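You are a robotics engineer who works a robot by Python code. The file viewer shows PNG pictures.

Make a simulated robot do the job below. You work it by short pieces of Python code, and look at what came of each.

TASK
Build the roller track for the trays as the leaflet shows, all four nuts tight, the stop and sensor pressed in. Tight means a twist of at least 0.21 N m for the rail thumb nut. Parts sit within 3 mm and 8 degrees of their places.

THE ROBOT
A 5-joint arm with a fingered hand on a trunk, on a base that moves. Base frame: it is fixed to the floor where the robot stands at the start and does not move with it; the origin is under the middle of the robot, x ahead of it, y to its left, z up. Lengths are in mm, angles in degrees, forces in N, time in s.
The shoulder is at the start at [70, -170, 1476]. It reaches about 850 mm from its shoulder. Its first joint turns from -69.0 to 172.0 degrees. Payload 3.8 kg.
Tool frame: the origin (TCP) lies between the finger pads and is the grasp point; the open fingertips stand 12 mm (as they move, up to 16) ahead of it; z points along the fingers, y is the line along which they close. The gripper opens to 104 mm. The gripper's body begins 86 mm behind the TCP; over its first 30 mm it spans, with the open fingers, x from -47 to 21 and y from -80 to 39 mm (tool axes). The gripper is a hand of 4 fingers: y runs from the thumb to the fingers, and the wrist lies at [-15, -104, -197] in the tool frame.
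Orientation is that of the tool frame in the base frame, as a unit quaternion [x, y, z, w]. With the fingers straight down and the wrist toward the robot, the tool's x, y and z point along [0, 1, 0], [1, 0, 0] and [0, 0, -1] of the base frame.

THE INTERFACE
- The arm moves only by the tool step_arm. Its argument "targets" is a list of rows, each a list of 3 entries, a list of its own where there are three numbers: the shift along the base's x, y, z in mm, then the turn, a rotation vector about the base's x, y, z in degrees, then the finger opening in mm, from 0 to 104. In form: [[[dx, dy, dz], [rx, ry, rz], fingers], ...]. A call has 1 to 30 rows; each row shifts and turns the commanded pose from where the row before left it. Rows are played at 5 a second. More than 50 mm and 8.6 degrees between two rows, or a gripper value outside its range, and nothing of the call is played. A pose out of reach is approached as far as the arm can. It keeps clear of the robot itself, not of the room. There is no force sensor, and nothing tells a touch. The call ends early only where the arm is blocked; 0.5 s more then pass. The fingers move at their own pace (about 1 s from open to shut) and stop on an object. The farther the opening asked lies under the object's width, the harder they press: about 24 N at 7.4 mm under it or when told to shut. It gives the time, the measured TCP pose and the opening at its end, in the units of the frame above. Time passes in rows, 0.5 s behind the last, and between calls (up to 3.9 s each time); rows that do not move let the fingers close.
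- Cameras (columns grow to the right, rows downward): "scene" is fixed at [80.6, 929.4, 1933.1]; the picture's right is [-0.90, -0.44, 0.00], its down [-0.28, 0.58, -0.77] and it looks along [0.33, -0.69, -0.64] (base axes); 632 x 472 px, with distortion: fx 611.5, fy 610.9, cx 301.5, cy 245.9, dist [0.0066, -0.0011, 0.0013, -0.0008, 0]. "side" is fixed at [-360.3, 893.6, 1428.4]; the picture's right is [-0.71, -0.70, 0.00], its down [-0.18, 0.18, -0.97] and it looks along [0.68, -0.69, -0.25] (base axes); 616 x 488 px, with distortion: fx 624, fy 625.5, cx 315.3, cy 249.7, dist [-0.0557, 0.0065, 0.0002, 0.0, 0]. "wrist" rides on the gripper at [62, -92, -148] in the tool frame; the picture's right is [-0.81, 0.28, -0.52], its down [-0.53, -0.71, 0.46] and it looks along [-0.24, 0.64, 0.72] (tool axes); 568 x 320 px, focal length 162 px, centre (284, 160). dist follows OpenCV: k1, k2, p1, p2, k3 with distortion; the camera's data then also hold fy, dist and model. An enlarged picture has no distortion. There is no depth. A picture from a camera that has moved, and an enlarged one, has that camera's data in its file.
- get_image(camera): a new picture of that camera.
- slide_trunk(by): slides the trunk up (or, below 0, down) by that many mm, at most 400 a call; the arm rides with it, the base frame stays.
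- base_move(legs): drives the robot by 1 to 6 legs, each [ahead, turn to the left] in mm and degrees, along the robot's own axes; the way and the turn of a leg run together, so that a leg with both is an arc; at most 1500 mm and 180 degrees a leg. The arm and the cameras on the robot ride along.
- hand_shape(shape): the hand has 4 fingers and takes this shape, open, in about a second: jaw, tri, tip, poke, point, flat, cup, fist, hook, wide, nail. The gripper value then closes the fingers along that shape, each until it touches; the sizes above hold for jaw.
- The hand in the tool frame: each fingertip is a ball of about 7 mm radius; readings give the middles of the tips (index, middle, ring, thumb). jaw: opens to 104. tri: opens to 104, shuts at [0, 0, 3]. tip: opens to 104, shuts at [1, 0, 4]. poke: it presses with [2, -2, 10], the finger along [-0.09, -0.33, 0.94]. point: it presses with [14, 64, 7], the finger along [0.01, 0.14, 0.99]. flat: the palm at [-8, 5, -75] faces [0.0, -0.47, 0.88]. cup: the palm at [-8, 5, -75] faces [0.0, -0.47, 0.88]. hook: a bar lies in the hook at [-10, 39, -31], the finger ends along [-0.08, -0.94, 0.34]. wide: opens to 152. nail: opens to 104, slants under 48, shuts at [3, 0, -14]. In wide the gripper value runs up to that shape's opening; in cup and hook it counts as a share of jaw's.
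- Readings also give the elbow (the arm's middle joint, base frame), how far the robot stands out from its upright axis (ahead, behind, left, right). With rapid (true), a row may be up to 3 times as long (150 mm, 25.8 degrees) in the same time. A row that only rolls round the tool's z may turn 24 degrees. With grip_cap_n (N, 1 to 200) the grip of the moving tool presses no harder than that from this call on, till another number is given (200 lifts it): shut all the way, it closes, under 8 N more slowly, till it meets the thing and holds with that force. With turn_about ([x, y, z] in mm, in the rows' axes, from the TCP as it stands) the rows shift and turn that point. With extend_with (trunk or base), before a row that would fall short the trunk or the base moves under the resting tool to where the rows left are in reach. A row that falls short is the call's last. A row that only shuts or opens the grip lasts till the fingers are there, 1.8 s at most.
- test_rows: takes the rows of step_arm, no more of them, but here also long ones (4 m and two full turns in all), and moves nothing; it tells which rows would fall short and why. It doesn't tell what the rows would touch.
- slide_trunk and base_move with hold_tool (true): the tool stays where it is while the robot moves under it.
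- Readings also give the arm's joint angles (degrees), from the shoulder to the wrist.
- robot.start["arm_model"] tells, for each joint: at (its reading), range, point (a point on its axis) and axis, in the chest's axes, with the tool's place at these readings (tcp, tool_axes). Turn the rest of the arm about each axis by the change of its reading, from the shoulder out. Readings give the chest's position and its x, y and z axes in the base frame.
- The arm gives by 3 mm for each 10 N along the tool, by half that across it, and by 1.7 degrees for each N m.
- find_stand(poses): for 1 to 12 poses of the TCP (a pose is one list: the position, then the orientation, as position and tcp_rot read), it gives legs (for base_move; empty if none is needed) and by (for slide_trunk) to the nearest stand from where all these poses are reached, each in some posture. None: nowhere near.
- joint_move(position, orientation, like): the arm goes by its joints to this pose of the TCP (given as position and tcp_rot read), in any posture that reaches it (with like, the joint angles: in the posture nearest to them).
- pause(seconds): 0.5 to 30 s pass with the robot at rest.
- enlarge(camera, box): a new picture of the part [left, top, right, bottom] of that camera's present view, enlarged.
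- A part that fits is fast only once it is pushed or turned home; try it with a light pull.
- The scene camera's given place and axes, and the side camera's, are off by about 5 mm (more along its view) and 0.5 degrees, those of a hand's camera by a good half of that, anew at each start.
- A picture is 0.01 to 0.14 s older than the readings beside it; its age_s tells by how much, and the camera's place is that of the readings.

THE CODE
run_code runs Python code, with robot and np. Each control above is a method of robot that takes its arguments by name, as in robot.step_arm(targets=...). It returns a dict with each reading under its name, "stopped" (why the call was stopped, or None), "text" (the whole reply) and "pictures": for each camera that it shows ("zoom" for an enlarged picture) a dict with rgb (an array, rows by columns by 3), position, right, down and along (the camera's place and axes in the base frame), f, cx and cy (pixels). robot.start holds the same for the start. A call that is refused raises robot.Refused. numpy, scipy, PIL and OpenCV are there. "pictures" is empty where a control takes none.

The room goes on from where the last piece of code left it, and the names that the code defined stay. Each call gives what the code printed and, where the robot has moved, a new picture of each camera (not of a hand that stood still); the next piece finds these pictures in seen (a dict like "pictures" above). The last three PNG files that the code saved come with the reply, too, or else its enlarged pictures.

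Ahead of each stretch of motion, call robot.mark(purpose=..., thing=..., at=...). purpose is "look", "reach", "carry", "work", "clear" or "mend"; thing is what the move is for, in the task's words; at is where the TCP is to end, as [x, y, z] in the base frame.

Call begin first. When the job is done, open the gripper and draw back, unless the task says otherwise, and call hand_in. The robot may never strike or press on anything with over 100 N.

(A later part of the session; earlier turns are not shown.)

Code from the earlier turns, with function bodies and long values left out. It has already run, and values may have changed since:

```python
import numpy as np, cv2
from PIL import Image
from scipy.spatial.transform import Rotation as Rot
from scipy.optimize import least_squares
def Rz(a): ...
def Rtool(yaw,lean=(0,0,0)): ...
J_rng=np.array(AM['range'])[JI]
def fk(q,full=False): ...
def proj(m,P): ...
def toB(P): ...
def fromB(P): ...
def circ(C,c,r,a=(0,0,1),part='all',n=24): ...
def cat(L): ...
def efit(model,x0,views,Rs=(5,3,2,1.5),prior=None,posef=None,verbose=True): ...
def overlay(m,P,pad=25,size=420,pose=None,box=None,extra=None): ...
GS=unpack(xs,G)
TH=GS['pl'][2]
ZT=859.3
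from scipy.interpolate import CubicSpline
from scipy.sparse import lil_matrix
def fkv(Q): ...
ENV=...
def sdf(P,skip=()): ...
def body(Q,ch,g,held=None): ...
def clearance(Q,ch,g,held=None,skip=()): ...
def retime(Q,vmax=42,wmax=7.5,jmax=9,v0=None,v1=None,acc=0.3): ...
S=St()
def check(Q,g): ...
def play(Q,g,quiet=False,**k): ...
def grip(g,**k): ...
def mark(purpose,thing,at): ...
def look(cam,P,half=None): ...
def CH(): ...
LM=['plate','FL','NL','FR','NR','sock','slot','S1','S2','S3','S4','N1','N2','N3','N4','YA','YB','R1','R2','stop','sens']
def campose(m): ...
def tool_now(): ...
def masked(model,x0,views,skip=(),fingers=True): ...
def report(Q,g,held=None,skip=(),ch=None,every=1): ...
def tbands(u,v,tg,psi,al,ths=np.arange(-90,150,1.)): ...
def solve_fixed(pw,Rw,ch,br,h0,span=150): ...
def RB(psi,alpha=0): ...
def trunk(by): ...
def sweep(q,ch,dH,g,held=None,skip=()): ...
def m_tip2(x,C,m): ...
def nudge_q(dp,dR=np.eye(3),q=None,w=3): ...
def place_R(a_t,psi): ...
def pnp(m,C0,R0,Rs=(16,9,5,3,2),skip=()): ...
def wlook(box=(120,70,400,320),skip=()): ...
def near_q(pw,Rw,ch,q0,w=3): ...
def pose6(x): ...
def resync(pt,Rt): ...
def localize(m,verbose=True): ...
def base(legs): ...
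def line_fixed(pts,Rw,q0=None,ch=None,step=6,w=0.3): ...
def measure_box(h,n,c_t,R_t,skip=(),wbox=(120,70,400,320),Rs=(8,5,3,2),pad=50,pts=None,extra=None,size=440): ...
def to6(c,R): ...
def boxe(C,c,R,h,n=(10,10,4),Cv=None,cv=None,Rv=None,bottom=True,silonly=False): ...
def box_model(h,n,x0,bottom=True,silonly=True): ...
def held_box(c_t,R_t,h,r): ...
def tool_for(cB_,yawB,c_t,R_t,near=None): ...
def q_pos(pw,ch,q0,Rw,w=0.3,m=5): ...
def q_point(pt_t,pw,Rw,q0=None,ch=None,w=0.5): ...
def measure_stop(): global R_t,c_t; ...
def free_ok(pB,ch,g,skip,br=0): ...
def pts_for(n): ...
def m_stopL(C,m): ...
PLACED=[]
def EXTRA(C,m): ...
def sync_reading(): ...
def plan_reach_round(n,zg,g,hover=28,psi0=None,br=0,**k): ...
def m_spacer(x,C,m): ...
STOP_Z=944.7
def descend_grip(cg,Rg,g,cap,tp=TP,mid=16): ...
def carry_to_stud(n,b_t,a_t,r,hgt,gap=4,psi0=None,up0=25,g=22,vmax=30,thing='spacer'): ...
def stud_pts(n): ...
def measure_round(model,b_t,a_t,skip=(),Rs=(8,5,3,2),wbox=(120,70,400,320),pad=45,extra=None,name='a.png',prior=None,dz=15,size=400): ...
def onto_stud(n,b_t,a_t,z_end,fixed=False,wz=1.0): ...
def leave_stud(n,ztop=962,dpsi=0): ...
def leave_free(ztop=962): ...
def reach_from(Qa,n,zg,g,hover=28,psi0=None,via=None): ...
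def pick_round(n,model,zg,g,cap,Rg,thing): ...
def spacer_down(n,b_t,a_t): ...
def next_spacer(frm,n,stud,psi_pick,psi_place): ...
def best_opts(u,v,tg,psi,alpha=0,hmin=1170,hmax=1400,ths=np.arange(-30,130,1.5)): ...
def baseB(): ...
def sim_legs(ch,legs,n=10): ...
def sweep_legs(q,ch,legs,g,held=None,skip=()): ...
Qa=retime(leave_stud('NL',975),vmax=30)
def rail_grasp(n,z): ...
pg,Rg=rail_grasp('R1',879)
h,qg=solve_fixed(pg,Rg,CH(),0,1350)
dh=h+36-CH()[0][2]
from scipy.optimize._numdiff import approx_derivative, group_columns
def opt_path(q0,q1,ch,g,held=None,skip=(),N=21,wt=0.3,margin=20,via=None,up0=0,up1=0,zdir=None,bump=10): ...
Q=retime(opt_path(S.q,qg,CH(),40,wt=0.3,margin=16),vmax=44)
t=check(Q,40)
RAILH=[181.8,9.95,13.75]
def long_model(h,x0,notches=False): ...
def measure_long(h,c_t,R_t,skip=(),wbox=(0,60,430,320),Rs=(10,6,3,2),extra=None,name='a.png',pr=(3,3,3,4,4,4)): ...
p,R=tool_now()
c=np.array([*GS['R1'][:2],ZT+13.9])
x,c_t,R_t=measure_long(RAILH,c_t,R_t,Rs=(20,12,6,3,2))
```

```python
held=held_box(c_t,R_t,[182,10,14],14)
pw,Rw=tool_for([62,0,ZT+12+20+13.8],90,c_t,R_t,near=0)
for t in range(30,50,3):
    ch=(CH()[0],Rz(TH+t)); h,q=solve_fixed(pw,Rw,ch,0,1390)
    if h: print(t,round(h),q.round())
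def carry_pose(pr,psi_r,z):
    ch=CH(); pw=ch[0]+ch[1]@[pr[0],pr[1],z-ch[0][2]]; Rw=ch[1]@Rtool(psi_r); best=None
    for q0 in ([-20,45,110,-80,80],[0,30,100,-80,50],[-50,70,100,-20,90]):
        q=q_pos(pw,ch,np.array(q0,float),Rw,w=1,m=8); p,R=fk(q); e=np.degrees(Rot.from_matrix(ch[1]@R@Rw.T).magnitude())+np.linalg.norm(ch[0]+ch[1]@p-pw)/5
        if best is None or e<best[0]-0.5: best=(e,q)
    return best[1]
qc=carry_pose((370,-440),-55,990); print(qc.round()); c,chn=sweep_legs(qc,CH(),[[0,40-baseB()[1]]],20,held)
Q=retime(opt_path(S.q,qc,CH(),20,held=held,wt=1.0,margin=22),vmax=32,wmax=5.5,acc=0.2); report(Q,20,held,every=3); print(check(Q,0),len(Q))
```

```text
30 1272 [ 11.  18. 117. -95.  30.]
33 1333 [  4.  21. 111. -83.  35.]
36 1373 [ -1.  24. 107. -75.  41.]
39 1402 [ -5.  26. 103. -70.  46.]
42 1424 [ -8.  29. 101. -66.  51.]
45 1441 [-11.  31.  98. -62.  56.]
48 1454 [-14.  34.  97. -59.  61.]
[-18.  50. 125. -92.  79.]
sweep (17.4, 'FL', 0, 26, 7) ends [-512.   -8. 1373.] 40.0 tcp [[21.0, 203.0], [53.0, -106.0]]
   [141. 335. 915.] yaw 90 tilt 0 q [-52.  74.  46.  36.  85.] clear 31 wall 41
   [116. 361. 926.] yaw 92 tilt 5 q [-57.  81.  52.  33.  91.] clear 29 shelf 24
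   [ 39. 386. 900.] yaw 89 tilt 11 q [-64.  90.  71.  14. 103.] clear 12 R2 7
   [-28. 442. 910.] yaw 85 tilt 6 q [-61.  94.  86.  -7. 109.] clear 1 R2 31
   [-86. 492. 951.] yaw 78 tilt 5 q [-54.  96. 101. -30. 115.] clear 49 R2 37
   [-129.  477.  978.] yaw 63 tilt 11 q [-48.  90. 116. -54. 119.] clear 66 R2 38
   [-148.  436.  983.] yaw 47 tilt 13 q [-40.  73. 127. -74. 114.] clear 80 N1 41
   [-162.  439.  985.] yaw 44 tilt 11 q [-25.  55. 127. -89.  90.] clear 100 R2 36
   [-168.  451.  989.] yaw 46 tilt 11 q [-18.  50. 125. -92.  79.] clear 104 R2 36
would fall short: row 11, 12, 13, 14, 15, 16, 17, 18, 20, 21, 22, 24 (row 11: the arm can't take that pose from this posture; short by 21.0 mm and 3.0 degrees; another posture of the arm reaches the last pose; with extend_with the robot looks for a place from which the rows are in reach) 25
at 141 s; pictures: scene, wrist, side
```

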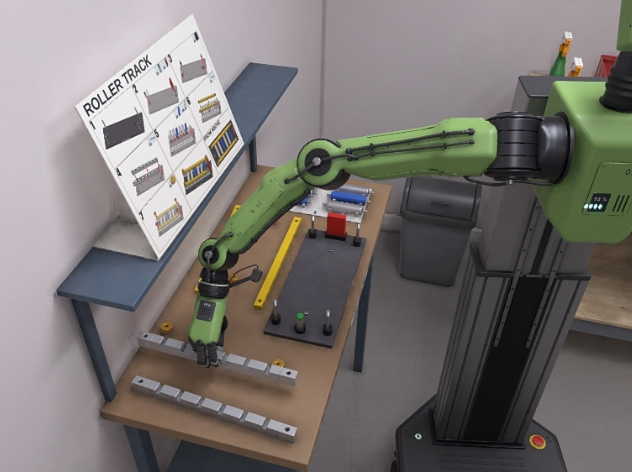

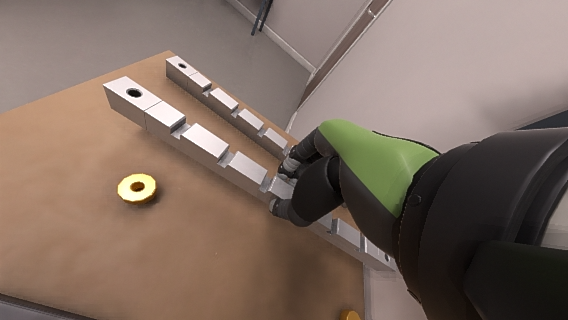

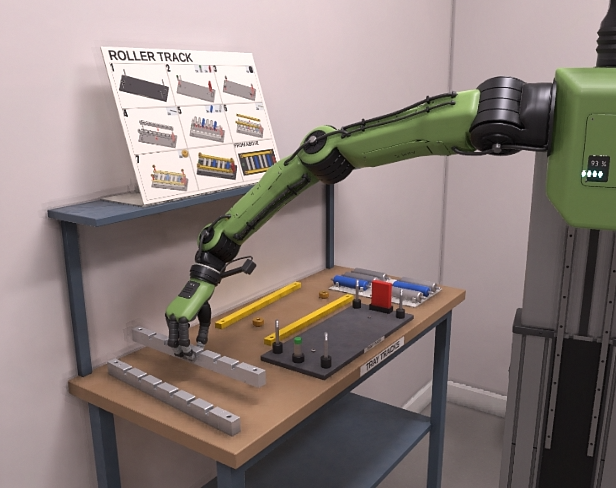

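```python
p,R=tool_now()
def retract_q(dB,w=2):
    p,R=tool_now(); return q_pos(p+Rz(TH)@np.array(dB,float),CH(),S.q,R,w=w)
for d in ([-55,0,0],[-55,-20,0],[-55,20,0],[-55,0,-10]):
    q=retract_q(d,w=0.5); print(d,q.round(),np.degrees(Rot.from_matrix(CH()[1]@fk(q)[1]@R.T).as_rotvec()).round(1),clearance(q,CH(),20,held),clearance(q,(CH()[0]+[0,0,90],CH()[1]),20,held))
q1=retract_q([-55,10,-5],w=0.5)
ch2=(CH()[0]+[0,0,1462-CH()[0][2]],CH()[1]); h,qp=solve_fixed(pw,Rw,(CH()[0],Rz(TH+38)),0,1390); print(h)
qc=q_pos(ch2[0]+ch2[1]@[385,-420,992-1462],ch2,qp,ch2[1]@Rtool(-50),w=1); c,chn=sweep_legs(qc,ch2,[[0,38-baseB()[1]]],20,held)
Q=retime(opt_path(q1,qc,ch2,20,held=held,wt=0.7,margin=22,bump=0),vmax=32,wmax=5.5,acc=0.2); report(Q,20,held,every=3,ch=ch2); print(check(np.vstack([S.q,(S.q+q1)/2,Q]),0),len(Q))
```

```text
[-55, 0, 0] [-56.  77.  52.  41.  90.] [-5.4  7.8  4.7] (8.0, 'bench', 0, 41) (4.2, 'shelf', 0, 24)
[-55, -20, 0] [-57.  76.  50.  45.  89.] [-6.1  9.8  5.8] (1.8, 'bench', 0, 41) (-4.8, 'shelf', 0, 24)
[-55, 20, 0] [-56.  79.  55.  35.  91.] [-4.3  5.6  3.4] (15.0, 'bench', 0, 41) (14.4, 'shelf', 0, 24)
[-55, 0, -10] [-56.  76.  54.  37.  88.] [-4.7  6.   3.7] (3.7, 'bench', 0, 41) (12.4, 'shelf', 0, 24)
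1393.0930524668265
sweep (23.3, 'FL', 0, 26, 7) ends [-512.   -8. 1462.] 38.0 tcp [[12.0, 214.0], [49.0, -102.0]]
   [ 86. 346. 998.] yaw 94 tilt 8 q [-56.  78.  54.  36.  89.] clear 13 shelf 24
   [ 66. 376. 997.] yaw 95 tilt 5 q [-55.  80.  60.  29.  90.] clear 40 shelf 24
   [  3. 432. 996.] yaw 94 tilt 0 q [-53.  83.  76.   9.  90.] clear 87 R2 41
   [-73. 451. 994.] yaw 86 tilt 5 q [-47.  78.  95. -17.  89.] clear 86 R2 33
   [-125.  450.  993.] yaw 71 tilt 9 q [-36.  62. 107. -43.  83.] clear 85 R2 36
   [-167.  457.  992.] yaw 57 tilt 7 q [-23.  46. 112. -65.  74.] clear 92 R2 37
   [-189.  461.  992.] yaw 52 tilt 4 q [-17.  40. 112. -75.  69.] clear 103 R2 38
every row is in reach 19
at 141 s; pictures: scene, wrist, side
```

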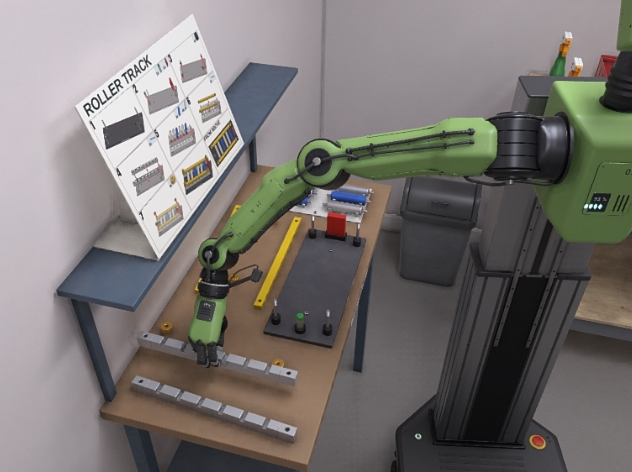

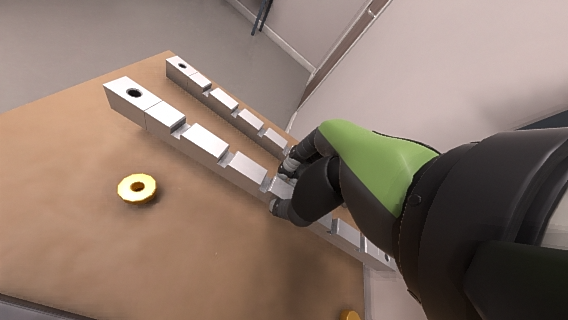

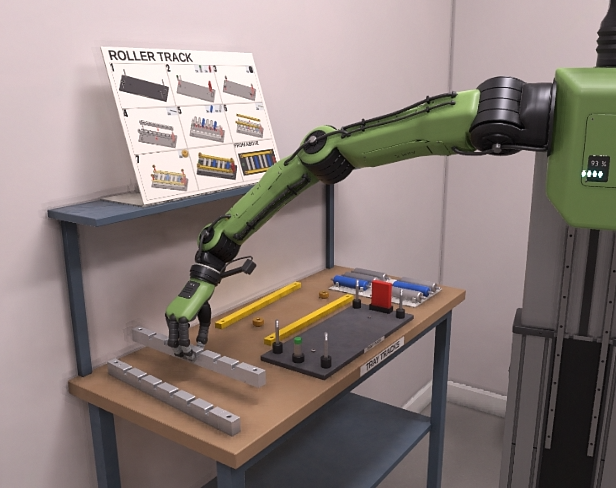

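```python
q1=retract_q([-58,36,-2],w=0.5); Q1=retime(np.array([S.q,(S.q+q1)/2,q1]),vmax=20,acc=0.2)
c1=clearance(Q1,CH(),20,held); c2=min(clearance(q1,(CH()[0]+[0,0,d],CH()[1]),20,held) for d in (30,60,90)); print(c1,c2); assert c1[0]>12 and c2[0]>12
play(Q1,0); trunk(1462-CH()[0][2])
Q=retime(opt_path(S.q,qc,CH(),20,held=held,wt=0.7,margin=22,bump=0),vmax=32,wmax=5.5,acc=0.2); c=clearance(Q,CH(),20,held); t=check(Q,0); print(c,t); assert c[0]>12 and t.startswith('every')
play(Q,0); print(S.tips.tolist())
base([[0,(38-baseB()[1])/1.008]]); print(baseB(),S.tips.tolist())
h,qp=solve_fixed(pw,Rw,CH(),0,1390); print(h,CH()[0][2]-h)
```

```text
(19.2, 'bench', 8, 41) (26.5, 'shelf', 0, 24)
t 142.4 stop None | B [ 87.3 372.8 912.7] yawB 92.1 | meas-cmd [2.7 1.9 0.6] [ 0.08 -0.37 -0.19] | g 13.3 | q [-54.8  79.5  57.1  30.2  90.8] dq [ 0.1  0.1 -0.3 -0.1 -0.1] | chest [  29.4 -200.3 1373.7] H 112.84
t 144.0 stop None | B [  86.3  371.7 1000.6] yawB 92.2 | meas-cmd [ 1.7  0.8 -0.4] [ 0.31 -0.35 -0.08] | g 13.3 | q [-54.8  79.4  57.2  30.   90.7] dq [ 0.1  0.  -0.2 -0.3 -0.2] | chest [  29.7 -200.4 1462.7] H 112.84
(26.5, 'shelf', 0, 24) every row is in reach
t 145.6 stop None | B [-13.6 444.9 998.8] yawB 92.6 | meas-cmd [174.6  13.5   6.6] [-2.71  1.1  40.61] | g 13.2 | q [-52.3  84.2  81.1   2.   92.1] dq [-35.8  44.5 -30.7  77.4  23. ] | chest [  29.3 -199.4 1462.9] H 112.85
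clock: 145.6
position: [440.9, 331.6, 998.8]
tcp_rot: [-0.109, 0.994, 0.005, 0.005]
grip_width: 13.2
shape: tri
fingertips: [[8.0, 11.4, 4.4], [-10.7, 11.6, 3.8], [-25.5, -4.3, -65.5], [0.0, -17.4, 1.7]]
joint angles: [-52.3, 84.2, 0.0, 81.1, 0.0, 2.0, 92.1]
elbow: [473.6, 51.9, 1414.6]
out of reach, approached as far as the arm can: row 7 (row 7: the arm can't take that pose from this posture; short by 29.0 mm and 3.0 degrees)
joints allow a turn about the tool's z of: [0.0, 0.0]
trunk travel left (down, up): [-913.0, 27.0]
robot x, y, heading: [26.3, -200.8, 112.7]
stands out: [381.0, 272.0, 309.0, 636.0]
chest position: [29.3, -199.4, 1462.9]
chest axes: [[-0.3883, 0.9215, -0.0004], [-0.9215, -0.3883, 0.0007], [0.0005, 0.0007, 1.0]]
Traceback (most recent call last):
  File "code74", line 6, in <module>
    play(Q,0); print(S.tips.tolist())
    ~~~~^^^^^
  File "code20", line 115, in play
    if r['stopped'] or 'short' in r['text']: print(r['text']); raise RuntimeError('stopped')
                                                               ^^^^^^^^^^^^^^^^^^^^^^^^^^^^^
RuntimeError: stopped
at 146 s; pictures: scene, wrist, side
```

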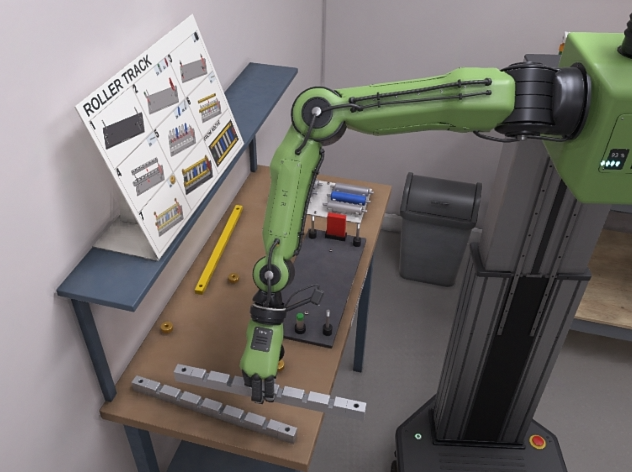

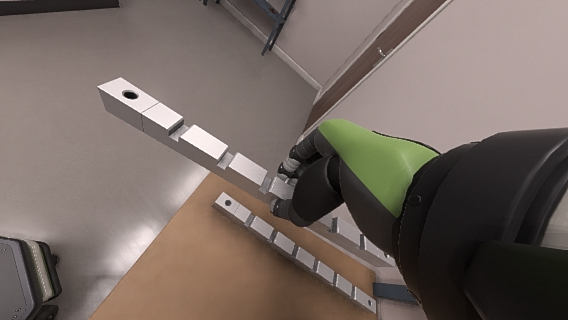

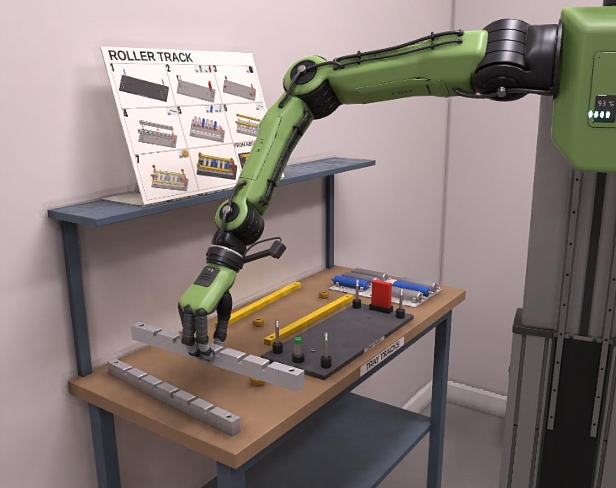

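```python
import inspect
S.q=S.qm.copy(); sync_reading(); print(S.q.round(1))
_op=opt_path
def opt_path(q0,q1,ch,g,held=None,skip=(),N=21,wt=0.3,margin=20,via=None,up0=0,up1=0,zdir=None,bump=10,q2lim=None):
    t=np.linspace(0,1,N)[:,None]; Qi=q0+(q1-q0)*t
    if via is not None: Qi=CubicSpline(np.linspace(0,1,len(via)+2),np.array([q0,*via,q1]),bc_type='natural')(t[:,0])
    zd=np.array([0,0,1.]) if zdir is None else zdir
    ramp=np.minimum(1,np.minimum(t,1-t)*5)[1:-1]; pe=fkv(np.array([q0,q1]))[0]
    zfl=(pe[0,2]+(pe[1,2]-pe[0,2])*t+bump*4*t*(1-t))[1:-1]
    same=(q0[1]>90)==(q1[1]>90); d0,d1=abs(q0[1]-90),abs(q1[1]-90); dmin=np.minimum(16,np.minimum(d0+t*60,d1+(1-t)*60))[1:-1]*same
    def f(x):
        Q=np.vstack([q0,x.reshape(-1,5),q1]); p,R,_=fkv(Q); P,rr=body(Q[1:-1],ch,g,held); d=sdf(P,skip)[0]-rr
        pen=np.maximum(0,(margin*ramp+np.where(rr>40,15,0))-d); lim=np.maximum(0,J_rng[:,0]+5-Q[1:-1])+np.maximum(0,Q[1:-1]-J_rng[:,1]+5)
        tl=np.degrees((R[1:-1]@zd)[:,:2]); dd=Q[2:]-2*Q[1:-1]+Q[:-2]; dp=p[2:]-2*p[1:-1]+p[:-2]
        ends=np.zeros((N-2,2))
        for e,up,w in ((0,up0,(t[1:-1,0]<0.5)),(1,up1,(t[1:-1,0]>0.5))):
            if up:
                dv=p[1:-1]-pe[e]; ends+=dv[:,:2]*(w*np.clip(1-dv[:,2]/up,0,1)*np.exp(-(np.linalg.norm(dv[:,:2],axis=1)/40)**2))[:,None]*3
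        sg=np.maximum(0,dmin-(Q[1:-1,1:2]-90)*np.sign(q0[1]-90))*3*same
        return np.c_[dd*6,dp*1.0,tl*wt,pen*1.5,lim*5,ends,np.maximum(0,zfl-p[1:-1,2:])*0.7,sg].ravel()
    x0=Qi[1:-1].ravel(); m=len(f(x0))//(N-2); Sp=lil_matrix((m*(N-2),5*(N-2)),dtype=int)
    for i in range(N-2): Sp[i*m:(i+1)*m,max(0,i-1)*5:min(N-2,i+2)*5]=1
    grp=group_columns(Sp)
    s=least_squares(f,x0,jac=lambda x:approx_derivative(f,x,method='2-point',sparsity=(Sp,grp)).toarray(),max_nfev=80)
    return np.vstack([q0,s.x.reshape(-1,5),q1])
Q=retime(opt_path(S.q,qc,CH(),20,held=held,wt=0.4,margin=22,bump=0),vmax=28,wmax=5,jmax=6,acc=0.2); report(Q,20,held,every=3); t=check(Q,0); print(t)
assert clearance(Q,CH(),20,held)[0]>12 and t.startswith('every')
play(Q,0); print(S.tips.tolist())
```

```text
[-52.3  84.   81.2   2.   91.8]
   [-15. 444. 998.] yaw 93 tilt 1 q [-52.  84.  81.   2.  92.] clear 90 R2 31
   [-34. 454. 997.] yaw 89 tilt 4 q [-48.  80.  86.  -5.  91.] clear 88 R2 32
   [-74. 468. 996.] yaw 80 tilt 9 q [-41.  72.  95. -22.  87.] clear 86 R2 41
   [-114.  466.  996.] yaw 71 tilt 10 q [-35.  62. 104. -40.  83.] clear 86 R2 38
   [-151.  459.  994.] yaw 61 tilt 9 q [-27.  51. 110. -58.  77.] clear 88 R2 37
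   [-181.  460.  993.] yaw 54 tilt 5 q [-19.  42. 112. -72.  71.] clear 99 R2 38
   [-189.  461.  992.] yaw 52 tilt 4 q [-17.  40. 112. -75.  69.] clear 103 R2 38
every row is in reach
t 149.6 stop None | B [-187.7  464.5  991.3] yawB 52.1 | meas-cmd [-0.3  2.8 -0.9] [-0.15 -0.16  0.1 ] | g 13.1 | q [-15.8  39.3 111.2 -75.4  68.3] dq [ 0.7 -0.4 -0.6  0.  -0.8] | chest [  29.2 -199.3 1462.9] H 112.84
[[8.0, 11.4, 4.4], [-10.7, 11.6, 3.8], [-25.5, -4.3, -65.5], [-0.6, -17.6, 1.3]]
at 150 s; pictures: scene, wrist, side
```

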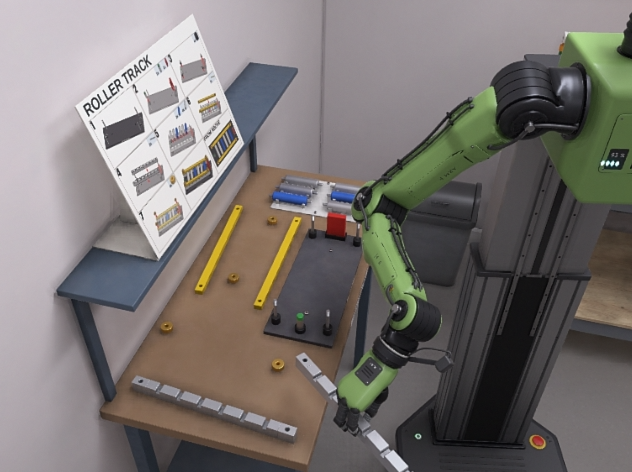

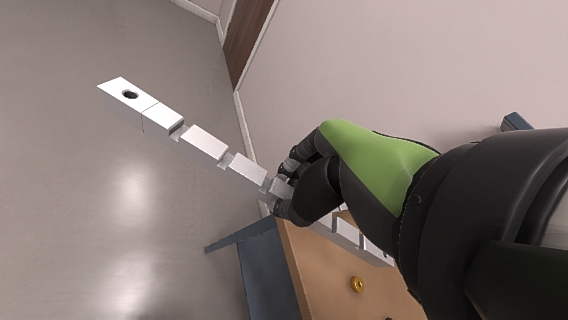

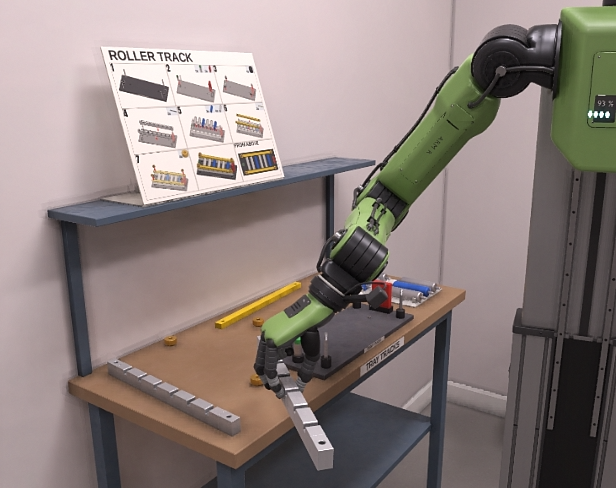

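```python
c,chn=sweep_legs(S.q,CH(),[[0,38-baseB()[1]]],20,held); assert c>15
base([[0,(38-baseB()[1])/1.008]]); sync_reading(); print(baseB(),S.tips.tolist())
x,c_t,R_t=measure_long(RAILH,c_t,R_t,Rs=(20,12,6,3,2))
pw,Rw=tool_for([62,0,ZT+12+20+13.8],90,c_t,R_t,near=0); h,qp=solve_fixed(pw,Rw,CH(),0,1390); print(h,CH()[0][2]-h,qp.round())
```

```text
sweep (23.9, 'FL', 0, 26, 7) ends [-512.   -8. 1463.] 38.0 tcp [[12.0, 215.0], [50.0, -102.0]]
t 152.8 stop None | B [ 54.9 -92.2 990.5] yawB -11.9 | meas-cmd [ 3.6  2.  -1.1] [-0.07  0.03  0.06] | g 13.1 | q [-15.9  39.4 111.3 -75.4  68.4] dq [ 0.6 -0.3 -0.5  0.  -0.7] | chest [  28.1 -201.9 1462.1] H 48.88
(array([-513.90115324,  -10.22010767]), np.float64(38.9616849066155)) [[8.0, 11.4, 4.4], [-10.7, 11.6, 3.8], [-25.5, -4.3, -65.5], [-0.6, -17.6, 1.3]]
pnp 444 0.71 tool B [ 52.14 -92.44 990.67] vs expected [-0.9   0.42  0.47] [ 0.09 -0.02  0.12] vs reading [-1.   0.3  0.5] rot left [0.   0.01 0.  ]
fit med 0.23 used [102, 164, 113] [108, 184, 119]
part B [ 49.14 -94.09 983.55] lean about u,v [-1.13 -1.49] yawB -102.01 | in tool [-2.06 -3.    7.01] change [-0.35  0.08  0.43] [ 0.66  0.48 -2.13]
  hole feet [[15.13, -255.73, 972.1], [83.86, 67.0, 967.52]]
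1362.5962992897755 99.20513042039306 [ -3.  28. 110. -78.  47.]
at 153 s; pictures: scene, wrist, side, a.png
```

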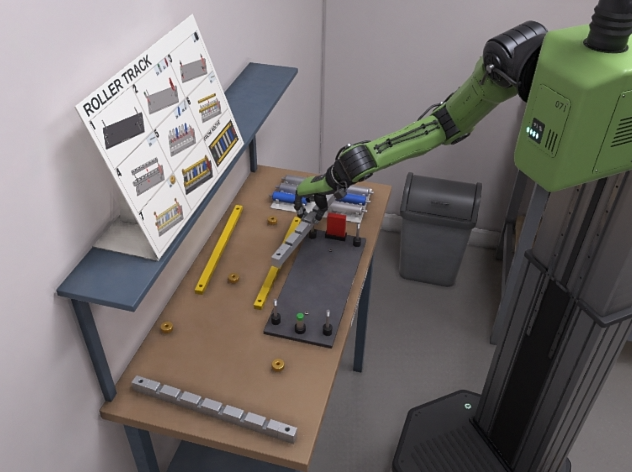

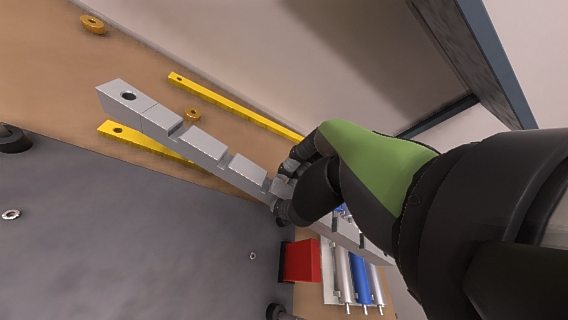

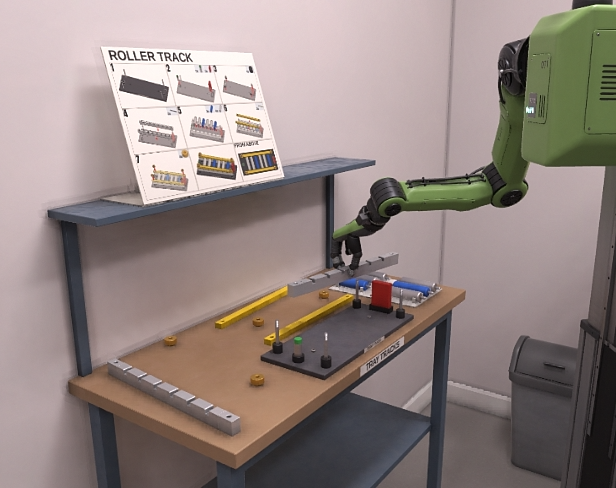

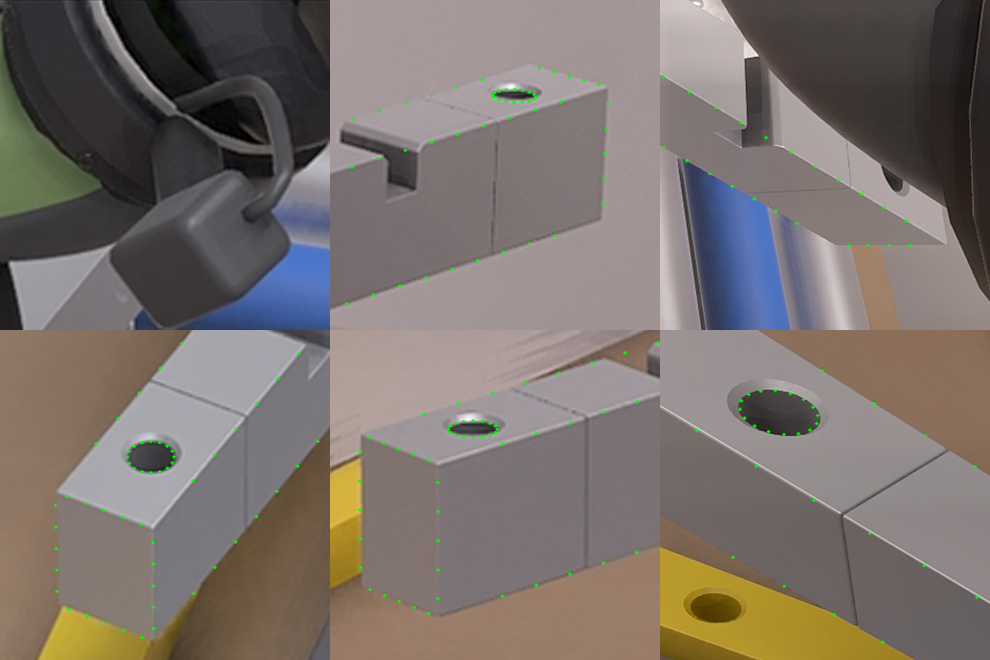

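```python
held=held_box(c_t,R_t,[182,10,14],14)
Q=retime(np.array([S.q,(S.q+qp)/2,qp]),vmax=22,wmax=3.5,acc=0.2); c=clearance(Q,CH(),20,held); print(c); assert c[0]>10
mark('carry','rail',pw); play(Q,0); trunk(h+58.4-CH()[0][2])
studF=np.vstack([stud_pts('FL'),stud_pts('FR')])
x,c_t,R_t=measure_long(RAILH,c_t,R_t,extra=studF)
```

```text
(25.0, 'stop', 0, 37)
t 155.0 stop None | B [  65.2    0.9 1010.7] yawB 0.3 | meas-cmd [-1.  -2.6 -0.6] [-0.27 -0.02  0.13] | g 13.1 | q [ -3.2  27.9 110.  -78.4  47.2] dq [-0.2  0.2  0.3 -0.2 -0. ] | chest [  28.3 -201.5 1462.1] H 48.88
t 156.1 stop None | B [ 65.5   2.4 971.5] yawB 0.3 | meas-cmd [-0.8 -3.1 -1.5] [-0.2   0.08  0.14] | g 13.1 | q [ -3.2  27.9 109.8 -78.1  47.2] dq [-0.2  0.2  0.1  0.1 -0. ] | chest [  28.1 -199.5 1423.7] H 48.88
pnp 433 0.57 tool B [ 64.32   1.63 971.63] vs expected [-0.48 -0.51  1.06] [-0.13 -0.1   0.19] vs reading [0.6 0.  0.4] rot left [0.04 0.07 0.04]
fit med 0.16 used [104, 168, 108] [111, 181, 115]
part B [ 61.44  -0.65 964.68] lean about u,v [0.13 0.05] yawB -89.7 | in tool [-2.18 -3.1   6.88] change [-0.12 -0.09 -0.13] [ 0.19  0.34 -0.14]
  hole feet [[62.29, -165.61, 950.54], [60.57, 164.38, 951.32]]
at 156 s; pictures: scene, wrist, side, a.png
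```

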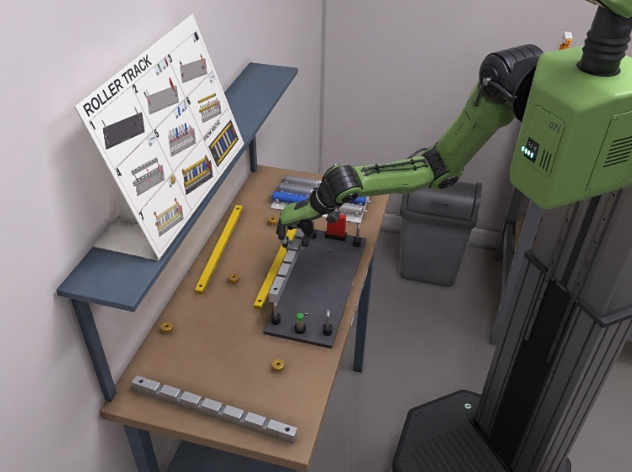

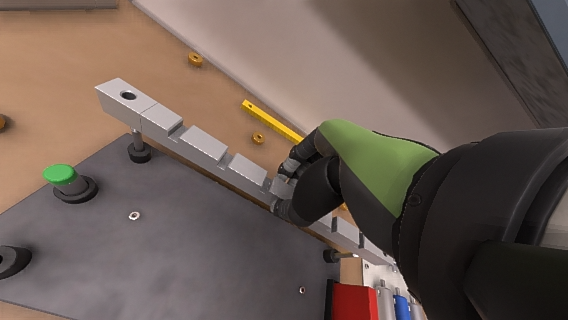

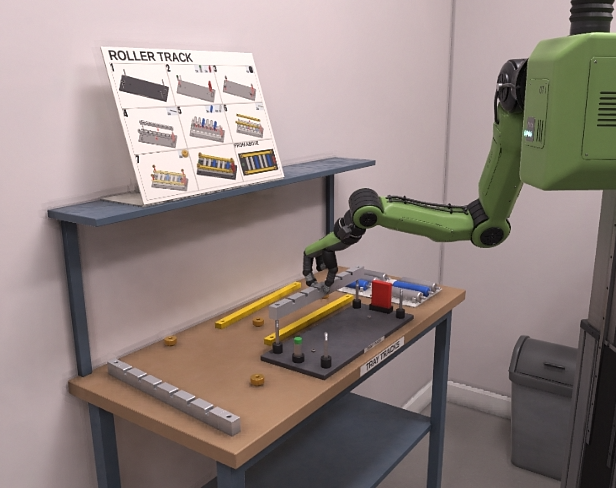

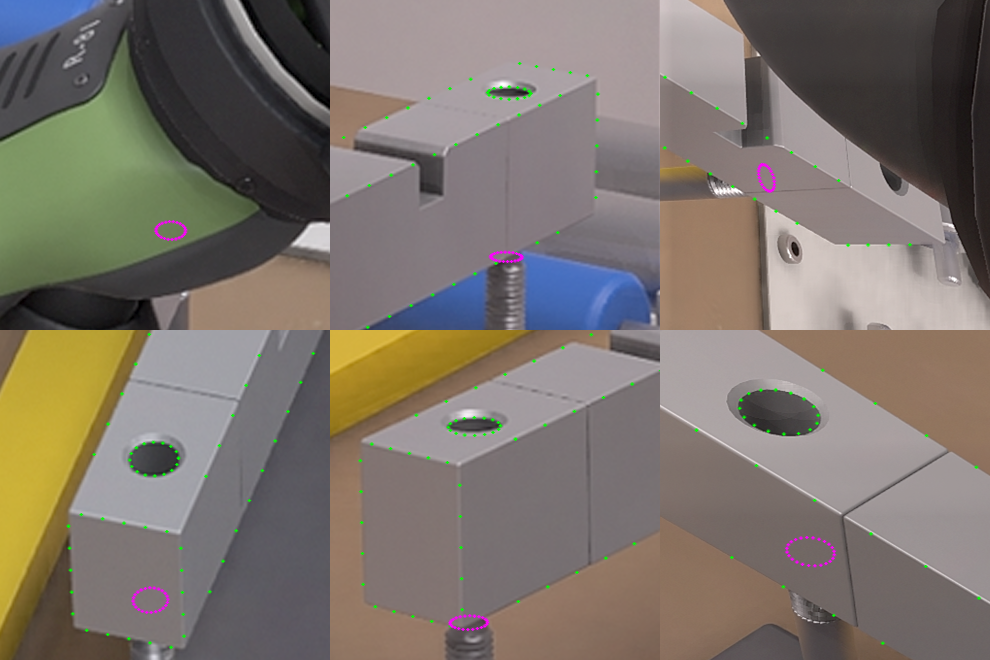

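```python
def q_holes(c_t,R_t,hz,uB,z,wroll=0.4):
    ch=CH(); f_t=[c_t+R_t@[s*165,0,-hz] for s in (1,-1)]; sg=np.sign(toB(S.pn+S.Rn@f_t[0])[1]); tg=[fromB([uB,sg*s*165,z]) for s in (1,-1)]
    def f(q):
        a,b=fk(q); a=ch[0]+ch[1]@a; b=ch[1]@b
        e=[(a+b@ft-t)*[1,1,0.35] for ft,t in zip(f_t,tg)]; up=Rz(-TH)@b@R_t[:,2]
        return np.r_[e[0],e[1],np.degrees(up[0])*wroll]
    s=least_squares(f,S.q); print('left',s.fun.round(2)); return s.x
q1=q_holes(c_t,R_t,13.75,62,STOP_Z+2.5); play(np.array([S.q,(S.q+q1)/2,q1]),0)
x,c_t,R_t=measure_long(RAILH,c_t,R_t,extra=studF,Rs=(6,3,2))
```

```text
left [ 0.01 -0.   -0.03 -0.01 -0.01  0.05  0.24]
t 157.4 stop None | B [ 67.8   4.9 967.7] yawB -0.0 | meas-cmd [ 0.5  1.9 -0. ] [-0.04  0.18 -0.05] | g 13.1 | q [ -2.4  27.2 108.7 -78.4  46.8] dq [ 0.7 -0.4 -0.1 -0.6 -0.4] | chest [  28.5 -199.4 1423.7] H 48.88
pnp 410 0.57 tool B [ 65.23   3.48 967.75] vs expected [ 0.14  1.22 -0.14] [ 0.13  0.26 -0.06] vs reading [-0.6 -0.8  0.4] rot left [0.06 0.09 0.05]
fit med 0.21 used [101, 169, 109] [109, 182, 116]
part B [ 62.31   1.2  960.62] lean about u,v [0.04 0.73] yawB -90.15 | in tool [-2.2  -3.05  7.11] change [-0.02  0.05  0.22] [-0.02 -0.11  0.04]
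  hole feet [[61.71, -163.79, 946.78], [62.56, 166.21, 946.97]]
at 157 s; pictures: scene, wrist, side, a.png
```

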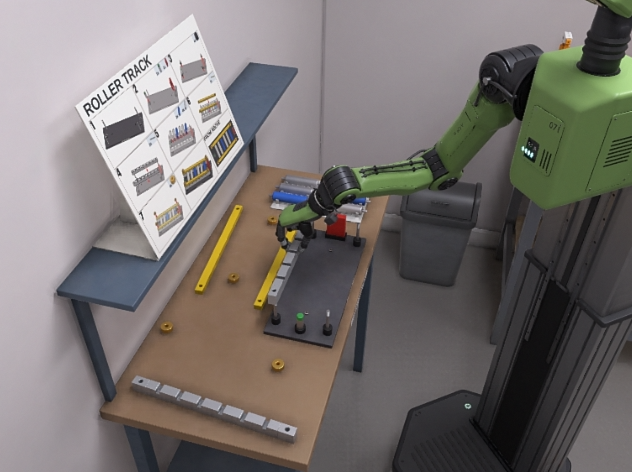

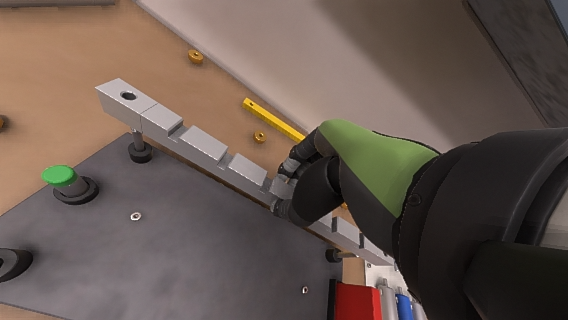

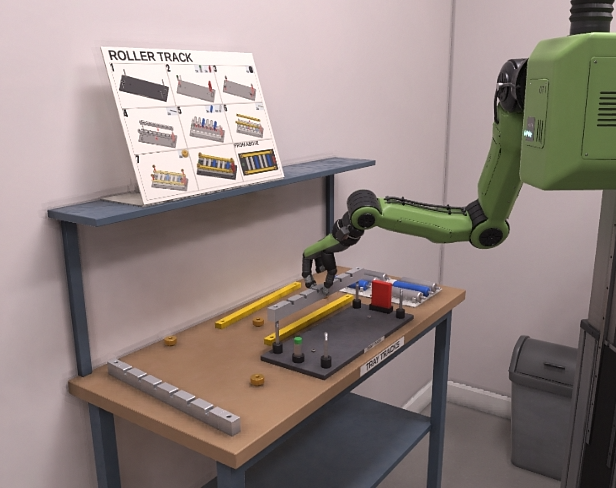

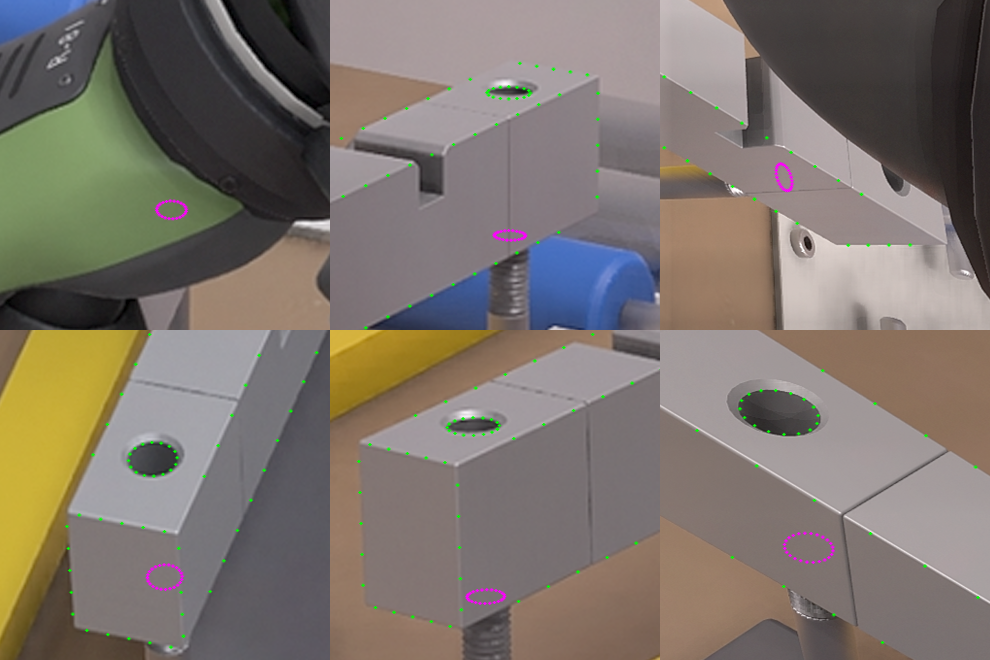

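```python
q1=q_holes(c_t,R_t,13.75,62,STOP_Z+1.0); q1=S.q+(q1-S.q)*0.85; q2=q_holes(c_t,R_t,13.75,62,STOP_Z-5)
mark('work','rail',pw); play(np.array([S.q,q1,q1+(q2-q1)/3,q1+(q2-q1)*2/3,q2]),0)
x,c_t,R_t=measure_long(RAILH,c_t,R_t,Rs=(10,6,3,2),skip=('FL','FR'))
```

```text
left [ 0.01 -0.   -0.03 -0.01 -0.01  0.05  0.23]
left [ 0.02 -0.01 -0.05 -0.01 -0.01  0.08  0.37]
t 158.6 stop None | B [ 67.6   3.  961.7] yawB 0.1 | meas-cmd [0.9 0.3 1.2] [ 0.16  0.32 -0.02] | g 13.0 | q [ -2.9  27.  107.6 -76.9  46.9] dq [ 0.3 -0.2 -0.1 -0.2 -0.1] | chest [  28.5 -199.6 1423.7] H 48.88
pnp 386 0.6 tool B [ 64.54   2.69 960.36] vs expected [-0.63  0.43 -0.25] [ 0.19  0.15 -0.02] vs reading [-1.2  0.2 -1. ] rot left [0.05 0.08 0.04]
fit med 0.19 used [103, 175, 108] [110, 182, 116]
part B [ 61.64   0.41 953.22] lean about u,v [0.05 0.92] yawB -90.0 | in tool [-2.21 -3.01  7.12] change [-0.01  0.04  0.01] [-0.05 -0.16 -0.06]
  hole feet [[61.42, -164.58, 939.32], [61.41, 165.42, 939.62]]
at 159 s; pictures: scene, wrist, side, a.png
```

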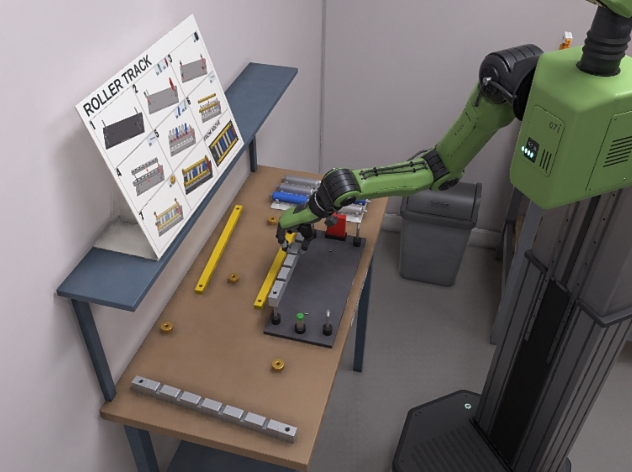

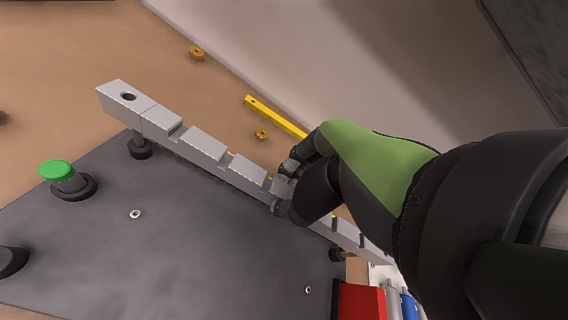

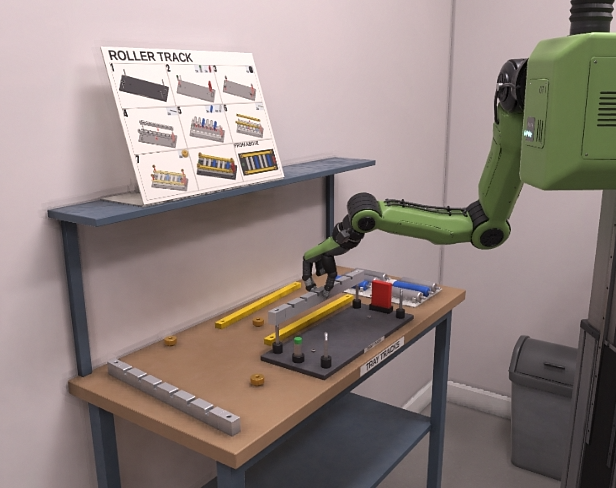

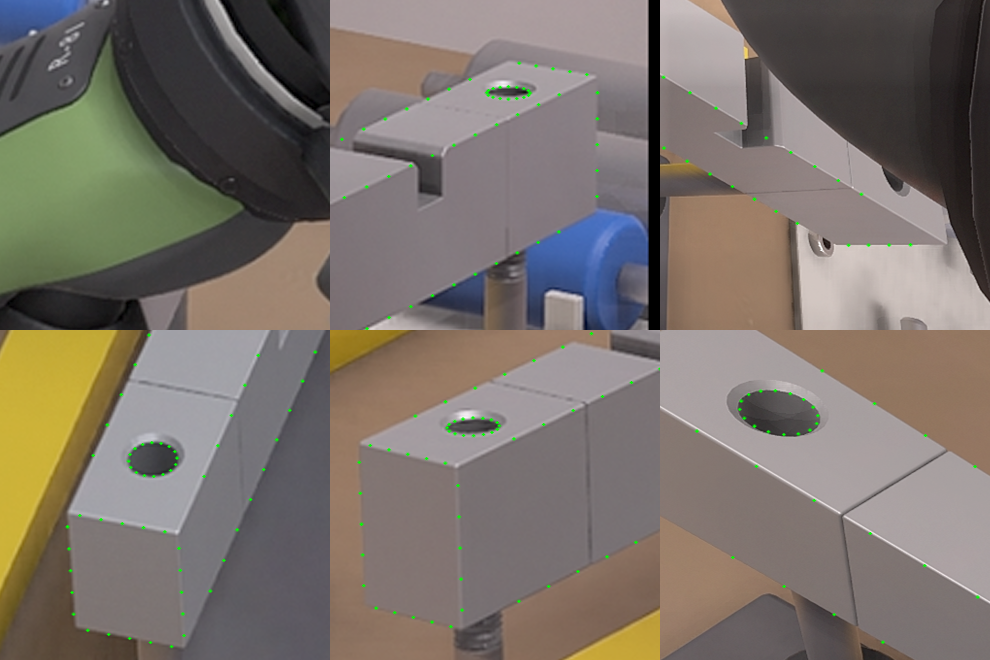

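```python
trunk(-(939.5-891.3)); print(S.tips.tolist())
x,c_t,R_t=measure_long(RAILH,c_t,R_t,Rs=(10,6,3,2),skip=('FL','FR'))
```

```text
t 159.8 stop None | B [ 66.5   4.3 913.7] yawB 0.1 | meas-cmd [0.4 1.9 1.1] [0.05 0.1  0.03] | g 13.1 | q [ -2.9  27.  107.6 -76.9  47. ] dq [ 0.3 -0.1 -0.1 -0.2 -0.1] | chest [  28.4 -200.7 1376.1] H 48.88
[[8.0, 11.4, 4.4], [-10.7, 11.6, 3.8], [-25.5, -4.3, -65.5], [-0.6, -17.6, 1.3]]
pnp 290 0.63 tool B [ 64.55   2.69 912.91] vs expected [ 0.01 -0.    0.75] [0.03 0.03 0.03] vs reading [ 0.1 -0.9 -0.5] rot left [-0.01 -0.01 -0.01]
fit med 0.2 used [96, 171, 100] [110, 180, 115]
part B [ 61.61   0.35 905.66] lean about u,v [0.03 0.6 ] yawB -90.01 | in tool [-2.27 -3.04  7.23] change [-0.06 -0.03  0.11] [-0.35 -0.07  0.05]
  hole feet [[61.43, -164.64, 891.83], [61.51, 165.36, 891.99]]
at 160 s; pictures: scene, wrist, side, a.png
```

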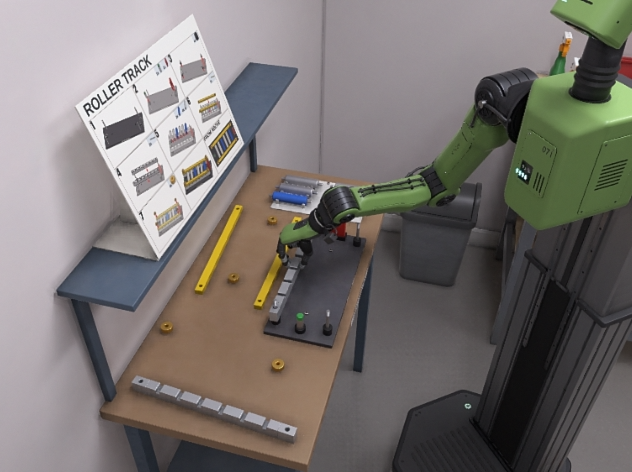

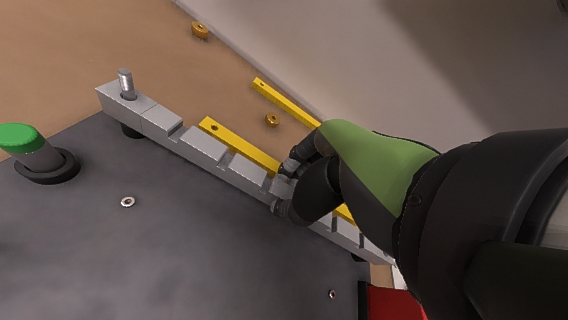

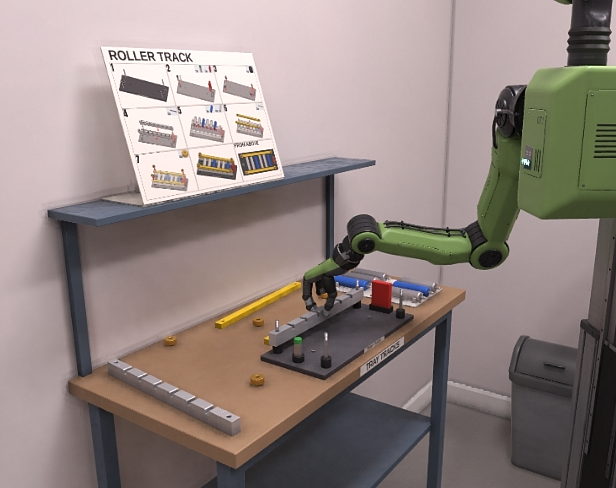

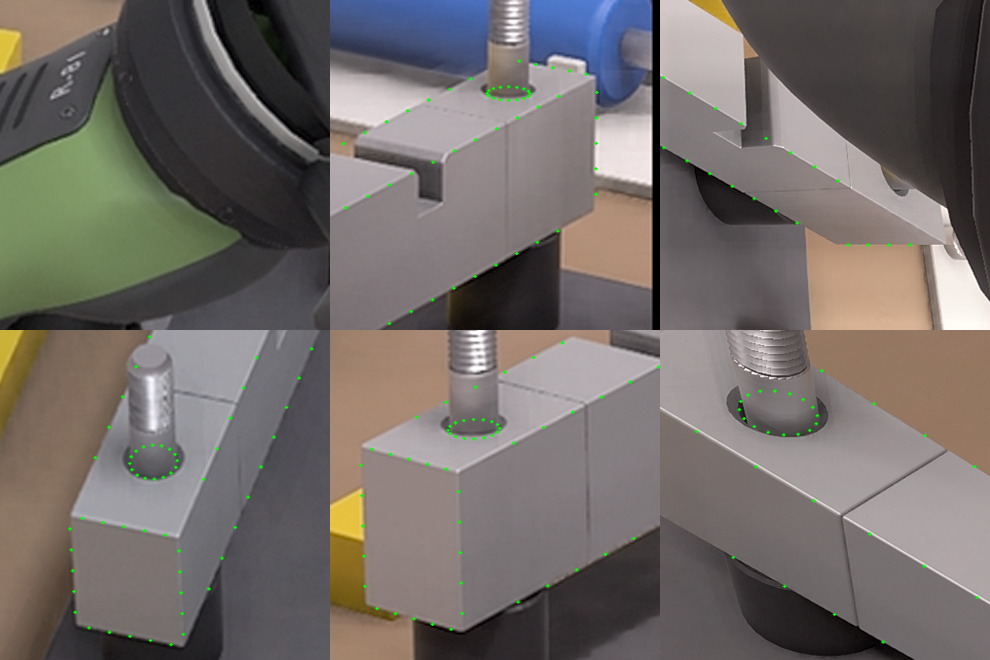

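```python
ENV['railF']=([62,0,905.3],[10,182,14],0,0)
def m_railP(uB,h=RAILH,zc=905.3): return lambda C,m:boxe(C,fromB([uB,0,zc]),Rz(TH+90),h,(30,4,4))
PLACED.append(m_railP(61.7))
pg,Rg=rail_grasp('R2',879)
for t in (108,110,112,114,116):
    ch=(CH()[0],Rz(TH+t)); h,q=solve_fixed(pg,Rg,ch,0,1350); print(t,h and (round(h),q.round(),clearance(q,(np.array([*ch[0][:2],h+36]),ch[1]),40)))
p,R=tool_now(); Qa=retime(np.array([q_pos(p+[0,0,d],CH(),S.q,R) for d in np.linspace(0,68,6)]),vmax=25); Qa[0]=S.q
c,chn=sweep_legs(Qa[-1],CH(),[[0,113-baseB()[1]]],40); assert c>15
mark('clear','rail',p+[0,0,68]); grip(38); play(Qa,38)
mark('reach','rail',pg); base([[0,(113-baseB()[1])/1.003]]); print(baseB())
h,qg=solve_fixed(pg,Rg,CH(),0,1350); print(h,qg.round(),h+36-CH()[0][2])
ch=(np.array([*CH()[0][:2],max(h+36,CH()[0][2])]),CH()[1])
Q=retime(opt_path(S.q,qg,ch,40,wt=0.15,margin=20),vmax=42,jmax=7); report(Q,40,every=4,ch=ch); print(check(Q,40),len(Q))
```

```text
108 (1321, array([-52.,  79.,  49.,  27.,  97.]), (21.2, 'R2', 0, 0))
110 (1328, array([-52.,  76.,  47.,  28.,  96.]), (21.2, 'R2', 0, 0))
112 (1334, array([-51.,  74.,  44.,  30.,  95.]), (21.2, 'R2', 0, 0))
114 (1340, array([-51.,  71.,  40.,  32.,  94.]), (21.2, 'R2', 0, 0))
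116 (1345, array([-50.,  69.,  37.,  34.,  93.]), (21.2, 'R2', 0, 0))
sweep (25.4, 'FL', 0, 0, 1) ends [-513.   -9. 1376.] 113.0 tcp [[-59.0, 348.0], [-366.0, 550.0]]
t 161.8 stop None | B [ 65.3   3.4 913.2] yawB 0.1 | meas-cmd [ 0.8 -1.3 -0.3] [-0.01  0.25  0.01] | g 37.8 | q [ -2.9  26.9 107.6 -76.9  46.9] dq [ 0.1 -0.1 -0.  -0.2 -0.1] | chest [  26.6 -199.6 1376.5] H 48.88
tips [[9.3, 25.0, 3.8], [-8.1, 26.4, 3.7], [-24.7, -6.5, -55.1], [-0.3, -27.2, 3.2]]
t 163.4 stop None | B [ 65.6   2.6 979.9] yawB -1.2 | meas-cmd [ 1.1 -2.1 -1.6] [-0.08 -0.05  0.06] | g 37.8 | q [  0.3  29.7 117.4 -89.8  46.7] dq [ 0.1 -0.  -0.1  0.1 -0.1] | chest [  26.7 -199.5 1376.5] H 48.88
t 167.1 stop None | B [-358.6  549.5  980. ] yawB 72.2 | meas-cmd [ 0.7 -0.8 -1.6] [-0.1  -0.09  0.07] | g 37.8 | q [  0.2  29.7 117.4 -89.9  46.7] dq [-0.  -0.  -0.1  0.  -0.1] | chest [  26.7 -199.4 1376.5] H 122.27
(array([-514.85121596,   -7.51413   ]), np.float64(112.35336528374211))
1335.3281699898657 [-51.  73.  43.  31.  95.] -4.470288818866948
   [-361.  550.  981.] yaw 72 tilt 4 q [  0.  30. 118. -90.  47.] clear 159 NL 29
   [-283.  597.  976.] yaw 72 tilt 13 q [ -5.  42. 109. -72.  56.] clear 147 NL 29
   [-167.  636.  968.] yaw 77 tilt 22 q [-14.  57.  94. -45.  68.] clear 161 bench 14
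   [-57. 627. 956.] yaw 83 tilt 21 q [-25.  68.  76. -18.  79.] clear 130 bench 14
   [ 44. 556. 937.] yaw 86 tilt 13 q [-38.  74.  57.   9.  88.] clear 74 bench 12
   [109. 440. 920.] yaw 85 tilt 1 q [-50.  73.  43.  29.  94.] clear 22 R2 12
   [113. 430. 920.] yaw 85 tilt 0 q [-51.  73.  43.  31.  95.] clear 25 R2 0
every row is in reach 22
at 167 s; pictures: scene, wrist, side
```

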